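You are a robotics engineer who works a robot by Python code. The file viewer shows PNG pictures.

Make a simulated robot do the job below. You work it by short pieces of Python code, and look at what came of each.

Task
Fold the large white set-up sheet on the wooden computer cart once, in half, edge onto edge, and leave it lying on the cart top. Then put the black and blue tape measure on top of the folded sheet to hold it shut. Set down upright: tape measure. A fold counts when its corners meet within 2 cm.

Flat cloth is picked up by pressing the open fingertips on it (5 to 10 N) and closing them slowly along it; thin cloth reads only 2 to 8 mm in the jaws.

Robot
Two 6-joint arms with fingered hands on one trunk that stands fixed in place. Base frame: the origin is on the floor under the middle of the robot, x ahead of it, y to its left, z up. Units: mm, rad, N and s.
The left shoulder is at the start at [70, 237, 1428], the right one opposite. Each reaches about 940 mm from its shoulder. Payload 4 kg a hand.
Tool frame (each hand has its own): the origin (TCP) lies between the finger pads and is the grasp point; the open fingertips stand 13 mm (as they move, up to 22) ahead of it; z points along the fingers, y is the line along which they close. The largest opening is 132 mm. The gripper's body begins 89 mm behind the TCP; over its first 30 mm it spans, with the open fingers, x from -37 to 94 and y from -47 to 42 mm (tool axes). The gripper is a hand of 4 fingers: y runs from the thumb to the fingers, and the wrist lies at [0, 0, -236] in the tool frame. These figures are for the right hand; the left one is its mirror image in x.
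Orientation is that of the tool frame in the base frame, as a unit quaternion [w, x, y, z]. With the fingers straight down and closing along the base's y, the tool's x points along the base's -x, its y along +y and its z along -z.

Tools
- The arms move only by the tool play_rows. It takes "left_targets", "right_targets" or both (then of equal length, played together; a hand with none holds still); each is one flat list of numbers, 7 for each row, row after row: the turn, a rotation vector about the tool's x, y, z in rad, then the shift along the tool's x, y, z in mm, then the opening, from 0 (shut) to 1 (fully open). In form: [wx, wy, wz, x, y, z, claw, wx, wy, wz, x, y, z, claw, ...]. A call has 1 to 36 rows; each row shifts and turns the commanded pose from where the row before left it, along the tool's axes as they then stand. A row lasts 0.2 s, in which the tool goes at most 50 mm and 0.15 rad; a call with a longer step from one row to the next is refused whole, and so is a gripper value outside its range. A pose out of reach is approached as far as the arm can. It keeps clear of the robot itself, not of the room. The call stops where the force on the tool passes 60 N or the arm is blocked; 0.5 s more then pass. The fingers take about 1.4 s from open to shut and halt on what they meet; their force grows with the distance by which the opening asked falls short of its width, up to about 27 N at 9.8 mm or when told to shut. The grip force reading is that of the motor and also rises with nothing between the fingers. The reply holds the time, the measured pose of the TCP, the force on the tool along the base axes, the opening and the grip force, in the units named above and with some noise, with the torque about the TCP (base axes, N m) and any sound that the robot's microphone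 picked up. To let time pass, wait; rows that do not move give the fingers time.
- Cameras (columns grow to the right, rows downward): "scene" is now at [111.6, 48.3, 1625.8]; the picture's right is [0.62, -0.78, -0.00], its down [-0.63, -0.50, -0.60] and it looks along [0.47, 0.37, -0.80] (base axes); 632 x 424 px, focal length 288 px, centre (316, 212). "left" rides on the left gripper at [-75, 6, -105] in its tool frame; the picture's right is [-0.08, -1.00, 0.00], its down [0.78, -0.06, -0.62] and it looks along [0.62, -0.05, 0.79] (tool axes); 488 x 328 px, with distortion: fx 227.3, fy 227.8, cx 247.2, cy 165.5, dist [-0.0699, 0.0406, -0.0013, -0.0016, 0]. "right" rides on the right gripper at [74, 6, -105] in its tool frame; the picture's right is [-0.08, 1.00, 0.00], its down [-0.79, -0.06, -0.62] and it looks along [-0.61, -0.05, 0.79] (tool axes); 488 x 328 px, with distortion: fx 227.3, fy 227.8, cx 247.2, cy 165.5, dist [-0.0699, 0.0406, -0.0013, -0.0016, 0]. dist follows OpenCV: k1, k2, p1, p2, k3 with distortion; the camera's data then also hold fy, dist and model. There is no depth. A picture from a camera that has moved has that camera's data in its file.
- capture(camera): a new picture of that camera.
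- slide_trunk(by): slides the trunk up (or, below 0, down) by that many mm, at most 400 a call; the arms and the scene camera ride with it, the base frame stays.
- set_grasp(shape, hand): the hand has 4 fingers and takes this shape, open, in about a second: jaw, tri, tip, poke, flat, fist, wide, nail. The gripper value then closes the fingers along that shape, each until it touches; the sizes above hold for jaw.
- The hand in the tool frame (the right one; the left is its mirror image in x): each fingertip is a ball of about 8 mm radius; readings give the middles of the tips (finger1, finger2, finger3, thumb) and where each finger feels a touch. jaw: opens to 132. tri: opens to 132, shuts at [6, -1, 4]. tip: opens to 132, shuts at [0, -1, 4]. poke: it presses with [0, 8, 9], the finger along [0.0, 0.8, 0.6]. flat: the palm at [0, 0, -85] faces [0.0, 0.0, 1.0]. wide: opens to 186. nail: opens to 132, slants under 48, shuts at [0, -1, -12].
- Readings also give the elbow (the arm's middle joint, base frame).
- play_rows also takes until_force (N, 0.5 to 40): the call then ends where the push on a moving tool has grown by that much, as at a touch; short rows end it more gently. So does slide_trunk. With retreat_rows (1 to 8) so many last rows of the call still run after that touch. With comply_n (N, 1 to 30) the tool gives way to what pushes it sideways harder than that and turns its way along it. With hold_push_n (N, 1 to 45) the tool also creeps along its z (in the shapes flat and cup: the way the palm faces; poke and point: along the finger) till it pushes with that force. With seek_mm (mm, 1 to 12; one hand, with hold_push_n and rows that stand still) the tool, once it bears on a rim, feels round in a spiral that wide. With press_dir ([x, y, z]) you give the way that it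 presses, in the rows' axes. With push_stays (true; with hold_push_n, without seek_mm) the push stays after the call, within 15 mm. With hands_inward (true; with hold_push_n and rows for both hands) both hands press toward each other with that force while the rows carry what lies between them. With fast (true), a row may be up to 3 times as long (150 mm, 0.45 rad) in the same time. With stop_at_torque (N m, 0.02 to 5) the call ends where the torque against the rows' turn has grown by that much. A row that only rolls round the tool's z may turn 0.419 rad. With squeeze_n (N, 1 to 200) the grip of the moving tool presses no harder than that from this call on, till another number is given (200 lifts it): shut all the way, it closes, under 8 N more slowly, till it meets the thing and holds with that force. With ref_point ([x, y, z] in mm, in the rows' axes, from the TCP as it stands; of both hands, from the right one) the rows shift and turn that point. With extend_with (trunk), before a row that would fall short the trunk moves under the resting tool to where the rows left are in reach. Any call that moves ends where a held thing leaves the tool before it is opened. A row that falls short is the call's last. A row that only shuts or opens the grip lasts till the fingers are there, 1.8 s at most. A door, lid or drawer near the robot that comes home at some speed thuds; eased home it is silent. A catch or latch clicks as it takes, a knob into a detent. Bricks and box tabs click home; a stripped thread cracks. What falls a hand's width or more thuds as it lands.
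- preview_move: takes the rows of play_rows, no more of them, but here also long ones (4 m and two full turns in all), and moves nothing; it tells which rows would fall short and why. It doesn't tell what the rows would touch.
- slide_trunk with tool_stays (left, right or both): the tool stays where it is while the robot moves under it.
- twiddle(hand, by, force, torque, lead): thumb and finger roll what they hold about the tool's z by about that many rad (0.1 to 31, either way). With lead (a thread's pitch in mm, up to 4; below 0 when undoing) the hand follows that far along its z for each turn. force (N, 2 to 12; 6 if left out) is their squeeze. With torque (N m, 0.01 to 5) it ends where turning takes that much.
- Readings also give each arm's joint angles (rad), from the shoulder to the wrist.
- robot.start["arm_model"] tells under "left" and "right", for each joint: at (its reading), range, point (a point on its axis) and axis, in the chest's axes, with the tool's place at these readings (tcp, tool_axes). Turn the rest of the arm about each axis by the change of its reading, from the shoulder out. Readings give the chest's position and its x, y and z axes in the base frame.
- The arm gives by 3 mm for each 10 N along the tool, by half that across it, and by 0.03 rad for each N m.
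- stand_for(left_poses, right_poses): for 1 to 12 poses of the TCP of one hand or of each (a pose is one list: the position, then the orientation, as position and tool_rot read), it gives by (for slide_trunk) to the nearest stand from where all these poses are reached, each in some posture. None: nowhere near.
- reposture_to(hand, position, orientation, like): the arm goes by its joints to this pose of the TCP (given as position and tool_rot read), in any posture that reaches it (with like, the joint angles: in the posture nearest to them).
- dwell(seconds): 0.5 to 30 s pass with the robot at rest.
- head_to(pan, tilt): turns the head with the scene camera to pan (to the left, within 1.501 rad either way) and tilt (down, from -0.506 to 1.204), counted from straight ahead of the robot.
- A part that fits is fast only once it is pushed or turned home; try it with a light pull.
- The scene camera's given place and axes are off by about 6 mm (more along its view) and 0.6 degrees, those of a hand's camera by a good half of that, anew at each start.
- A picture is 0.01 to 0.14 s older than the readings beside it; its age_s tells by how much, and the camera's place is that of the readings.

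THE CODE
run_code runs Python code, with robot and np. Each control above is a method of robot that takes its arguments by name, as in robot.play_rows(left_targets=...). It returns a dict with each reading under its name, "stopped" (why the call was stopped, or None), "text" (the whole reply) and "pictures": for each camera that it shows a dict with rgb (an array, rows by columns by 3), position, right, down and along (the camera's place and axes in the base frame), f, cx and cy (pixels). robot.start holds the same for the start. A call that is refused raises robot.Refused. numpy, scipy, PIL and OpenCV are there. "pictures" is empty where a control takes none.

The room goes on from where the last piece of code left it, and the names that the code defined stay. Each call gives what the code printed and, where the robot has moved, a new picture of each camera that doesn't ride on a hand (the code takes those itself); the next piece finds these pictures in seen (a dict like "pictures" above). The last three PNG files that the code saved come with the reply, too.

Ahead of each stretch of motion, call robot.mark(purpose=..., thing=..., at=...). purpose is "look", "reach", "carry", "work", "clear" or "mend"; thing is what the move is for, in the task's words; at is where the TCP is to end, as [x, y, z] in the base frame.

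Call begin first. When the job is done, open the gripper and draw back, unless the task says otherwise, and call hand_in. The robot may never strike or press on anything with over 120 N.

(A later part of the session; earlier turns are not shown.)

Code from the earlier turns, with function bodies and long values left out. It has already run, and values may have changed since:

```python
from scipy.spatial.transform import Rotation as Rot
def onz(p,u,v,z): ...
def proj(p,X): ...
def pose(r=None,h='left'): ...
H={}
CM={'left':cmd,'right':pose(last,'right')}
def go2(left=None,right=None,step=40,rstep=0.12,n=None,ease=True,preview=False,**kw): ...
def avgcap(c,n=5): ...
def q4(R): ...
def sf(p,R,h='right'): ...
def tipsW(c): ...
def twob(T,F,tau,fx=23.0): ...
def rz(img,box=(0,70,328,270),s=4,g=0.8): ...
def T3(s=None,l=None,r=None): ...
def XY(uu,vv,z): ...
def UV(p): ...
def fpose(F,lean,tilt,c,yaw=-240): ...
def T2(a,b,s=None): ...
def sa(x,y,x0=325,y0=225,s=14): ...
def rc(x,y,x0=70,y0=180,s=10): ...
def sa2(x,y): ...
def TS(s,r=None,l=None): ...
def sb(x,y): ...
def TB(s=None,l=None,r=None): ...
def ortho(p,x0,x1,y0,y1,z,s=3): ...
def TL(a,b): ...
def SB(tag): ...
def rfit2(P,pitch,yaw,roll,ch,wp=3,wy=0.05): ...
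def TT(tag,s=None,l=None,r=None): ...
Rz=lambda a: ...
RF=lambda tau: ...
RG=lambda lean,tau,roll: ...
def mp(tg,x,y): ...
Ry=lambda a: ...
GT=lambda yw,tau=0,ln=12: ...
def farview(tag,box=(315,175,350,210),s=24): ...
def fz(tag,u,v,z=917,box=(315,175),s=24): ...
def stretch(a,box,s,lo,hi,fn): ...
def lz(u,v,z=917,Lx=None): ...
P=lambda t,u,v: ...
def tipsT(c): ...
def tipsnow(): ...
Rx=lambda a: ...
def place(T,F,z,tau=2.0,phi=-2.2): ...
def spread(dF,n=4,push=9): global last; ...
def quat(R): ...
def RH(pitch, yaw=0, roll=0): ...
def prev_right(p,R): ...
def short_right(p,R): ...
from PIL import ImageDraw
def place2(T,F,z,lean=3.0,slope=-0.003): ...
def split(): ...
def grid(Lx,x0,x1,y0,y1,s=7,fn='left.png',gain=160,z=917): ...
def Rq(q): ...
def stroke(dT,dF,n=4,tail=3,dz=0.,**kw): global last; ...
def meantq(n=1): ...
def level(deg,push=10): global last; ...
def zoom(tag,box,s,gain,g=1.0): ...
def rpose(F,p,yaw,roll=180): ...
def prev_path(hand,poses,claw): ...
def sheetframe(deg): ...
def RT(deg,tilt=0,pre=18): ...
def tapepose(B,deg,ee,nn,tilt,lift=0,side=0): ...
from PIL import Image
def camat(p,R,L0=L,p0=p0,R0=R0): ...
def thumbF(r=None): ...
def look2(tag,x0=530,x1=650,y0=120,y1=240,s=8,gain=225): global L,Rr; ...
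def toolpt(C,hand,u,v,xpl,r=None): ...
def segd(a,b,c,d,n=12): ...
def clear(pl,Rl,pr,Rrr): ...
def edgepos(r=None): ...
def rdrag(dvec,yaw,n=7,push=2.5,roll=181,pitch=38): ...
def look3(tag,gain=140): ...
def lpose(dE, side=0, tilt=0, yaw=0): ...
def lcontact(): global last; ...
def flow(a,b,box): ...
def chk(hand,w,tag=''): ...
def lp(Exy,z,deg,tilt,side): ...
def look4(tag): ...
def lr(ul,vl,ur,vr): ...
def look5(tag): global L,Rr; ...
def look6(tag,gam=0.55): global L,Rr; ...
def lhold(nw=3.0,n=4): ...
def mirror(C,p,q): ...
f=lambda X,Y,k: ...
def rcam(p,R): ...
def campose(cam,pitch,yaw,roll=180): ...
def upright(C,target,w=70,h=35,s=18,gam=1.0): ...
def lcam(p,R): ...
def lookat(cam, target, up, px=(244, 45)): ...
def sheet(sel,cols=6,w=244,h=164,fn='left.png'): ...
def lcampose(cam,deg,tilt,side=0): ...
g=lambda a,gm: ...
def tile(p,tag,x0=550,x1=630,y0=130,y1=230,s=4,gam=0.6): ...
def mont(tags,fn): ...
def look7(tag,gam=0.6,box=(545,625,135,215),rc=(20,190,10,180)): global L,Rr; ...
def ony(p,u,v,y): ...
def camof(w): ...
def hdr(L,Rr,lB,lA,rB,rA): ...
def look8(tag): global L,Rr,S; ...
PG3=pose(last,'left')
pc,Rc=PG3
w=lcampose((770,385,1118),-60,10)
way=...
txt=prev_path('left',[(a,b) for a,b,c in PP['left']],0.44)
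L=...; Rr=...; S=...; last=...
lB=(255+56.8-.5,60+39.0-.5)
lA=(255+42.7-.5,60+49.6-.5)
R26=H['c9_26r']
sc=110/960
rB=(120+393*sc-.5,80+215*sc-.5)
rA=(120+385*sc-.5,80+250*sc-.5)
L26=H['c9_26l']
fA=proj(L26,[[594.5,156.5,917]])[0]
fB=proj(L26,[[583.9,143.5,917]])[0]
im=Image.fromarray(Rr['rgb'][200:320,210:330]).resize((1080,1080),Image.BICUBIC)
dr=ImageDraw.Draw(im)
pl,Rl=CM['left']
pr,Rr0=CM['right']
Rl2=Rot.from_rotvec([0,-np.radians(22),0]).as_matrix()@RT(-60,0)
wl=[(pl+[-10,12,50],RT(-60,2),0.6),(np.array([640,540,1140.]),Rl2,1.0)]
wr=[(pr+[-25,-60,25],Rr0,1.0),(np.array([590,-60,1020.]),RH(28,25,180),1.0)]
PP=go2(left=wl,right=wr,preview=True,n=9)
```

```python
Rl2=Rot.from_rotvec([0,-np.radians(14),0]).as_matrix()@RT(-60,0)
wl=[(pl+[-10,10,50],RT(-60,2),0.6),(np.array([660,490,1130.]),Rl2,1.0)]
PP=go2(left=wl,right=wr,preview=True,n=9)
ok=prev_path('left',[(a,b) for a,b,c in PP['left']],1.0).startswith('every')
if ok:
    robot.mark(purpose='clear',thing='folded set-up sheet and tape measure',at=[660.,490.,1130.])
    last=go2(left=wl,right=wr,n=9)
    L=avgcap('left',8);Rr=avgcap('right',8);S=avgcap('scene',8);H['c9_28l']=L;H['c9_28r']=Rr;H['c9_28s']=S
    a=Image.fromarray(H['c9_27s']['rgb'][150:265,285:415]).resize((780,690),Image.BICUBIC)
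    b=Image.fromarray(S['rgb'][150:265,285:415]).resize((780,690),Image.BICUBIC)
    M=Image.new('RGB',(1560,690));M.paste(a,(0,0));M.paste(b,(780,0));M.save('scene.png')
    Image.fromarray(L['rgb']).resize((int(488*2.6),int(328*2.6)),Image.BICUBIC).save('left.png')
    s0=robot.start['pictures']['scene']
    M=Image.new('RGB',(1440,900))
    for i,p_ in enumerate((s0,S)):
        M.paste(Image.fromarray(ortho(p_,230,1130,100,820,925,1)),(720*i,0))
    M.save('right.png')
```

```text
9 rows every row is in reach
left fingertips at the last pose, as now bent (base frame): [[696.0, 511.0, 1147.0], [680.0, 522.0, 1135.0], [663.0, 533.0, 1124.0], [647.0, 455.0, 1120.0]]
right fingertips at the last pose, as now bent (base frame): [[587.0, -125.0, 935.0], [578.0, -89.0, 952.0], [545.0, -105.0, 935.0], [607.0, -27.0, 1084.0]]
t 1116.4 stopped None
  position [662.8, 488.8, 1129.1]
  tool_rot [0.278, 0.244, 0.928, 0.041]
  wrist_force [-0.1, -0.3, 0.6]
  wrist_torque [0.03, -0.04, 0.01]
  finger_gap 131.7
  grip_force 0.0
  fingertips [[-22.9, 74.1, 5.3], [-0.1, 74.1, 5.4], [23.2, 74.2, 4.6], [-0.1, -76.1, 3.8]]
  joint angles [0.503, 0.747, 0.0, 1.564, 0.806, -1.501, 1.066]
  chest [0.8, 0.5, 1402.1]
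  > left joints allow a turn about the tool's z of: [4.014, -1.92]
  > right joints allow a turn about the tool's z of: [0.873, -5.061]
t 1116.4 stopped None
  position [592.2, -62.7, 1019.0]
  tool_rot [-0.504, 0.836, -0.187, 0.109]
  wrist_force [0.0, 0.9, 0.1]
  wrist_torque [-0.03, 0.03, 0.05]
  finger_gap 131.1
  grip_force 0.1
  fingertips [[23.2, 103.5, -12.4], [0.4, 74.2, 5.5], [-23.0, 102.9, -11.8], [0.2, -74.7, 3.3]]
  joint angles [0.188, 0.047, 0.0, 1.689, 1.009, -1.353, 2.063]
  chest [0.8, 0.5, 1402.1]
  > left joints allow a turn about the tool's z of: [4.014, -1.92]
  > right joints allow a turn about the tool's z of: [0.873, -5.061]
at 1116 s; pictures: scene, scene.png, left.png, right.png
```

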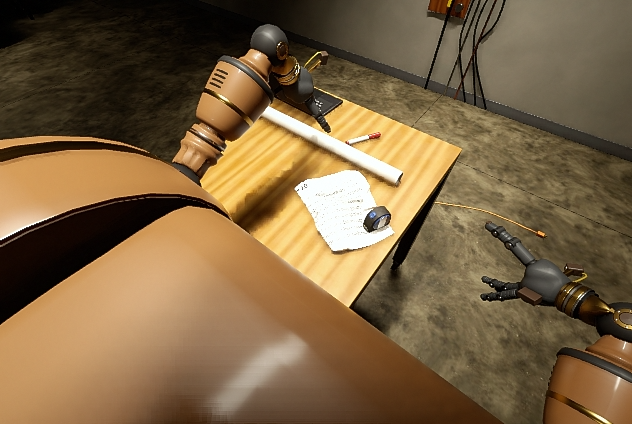

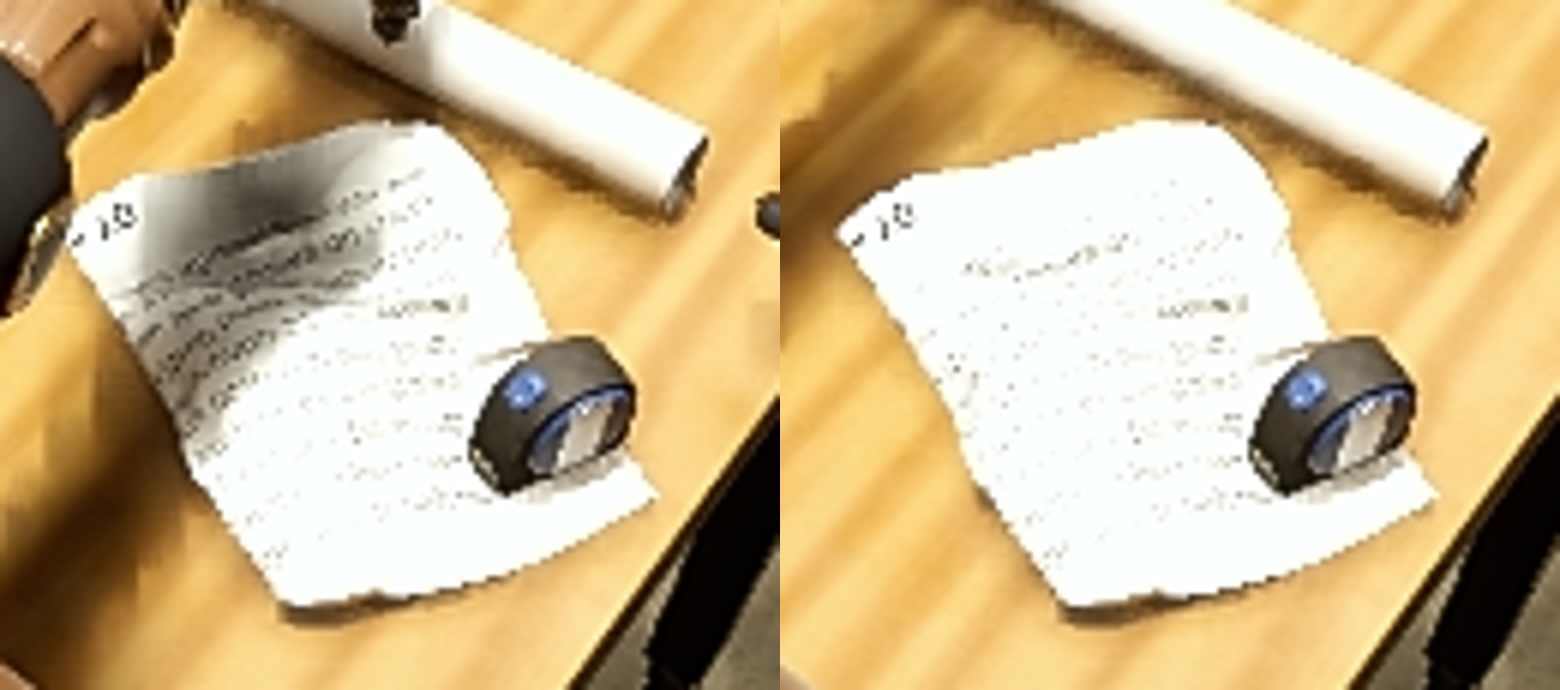

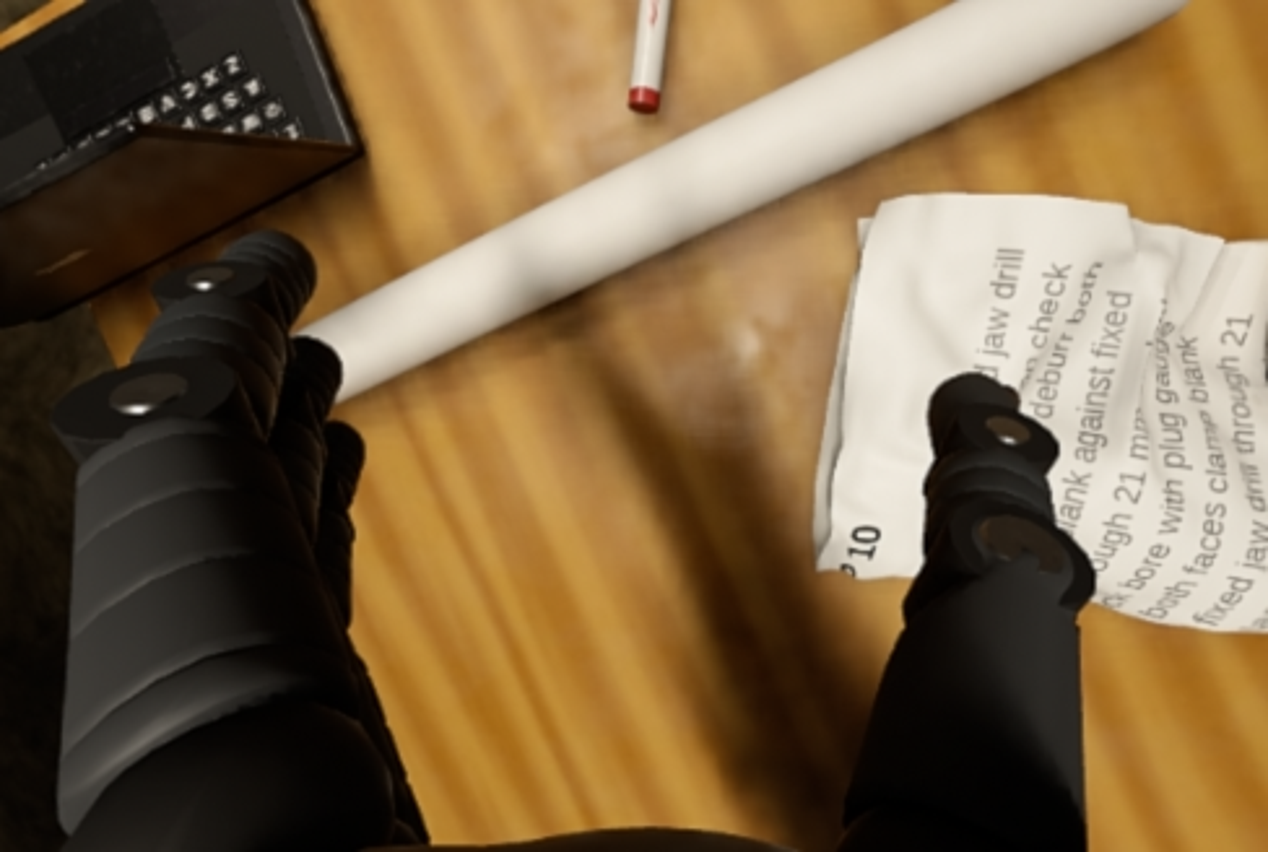

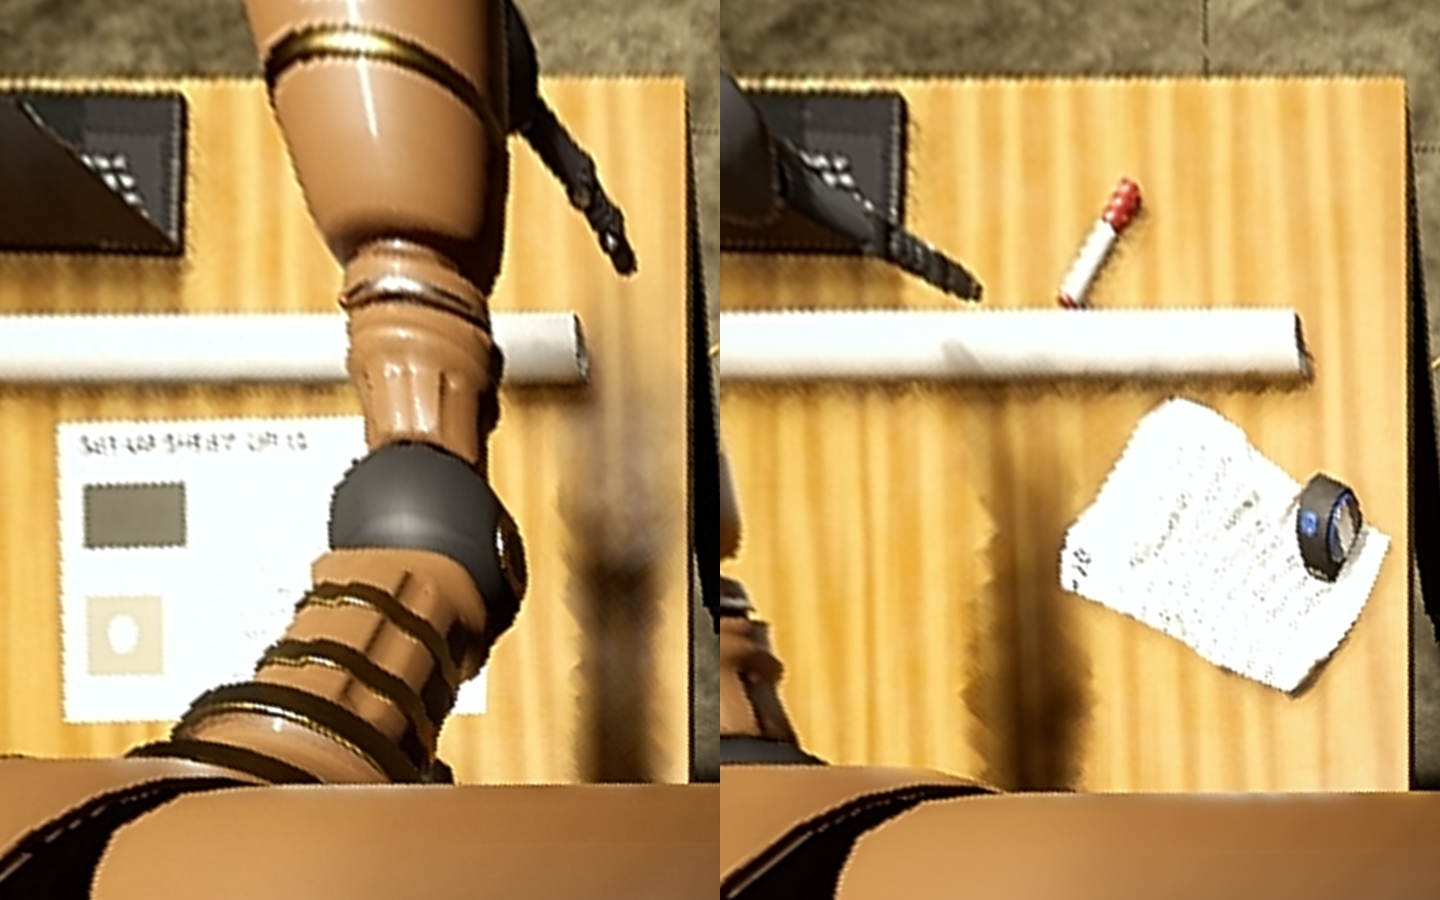

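Request:
hand_in()

```text
Handed in.
```

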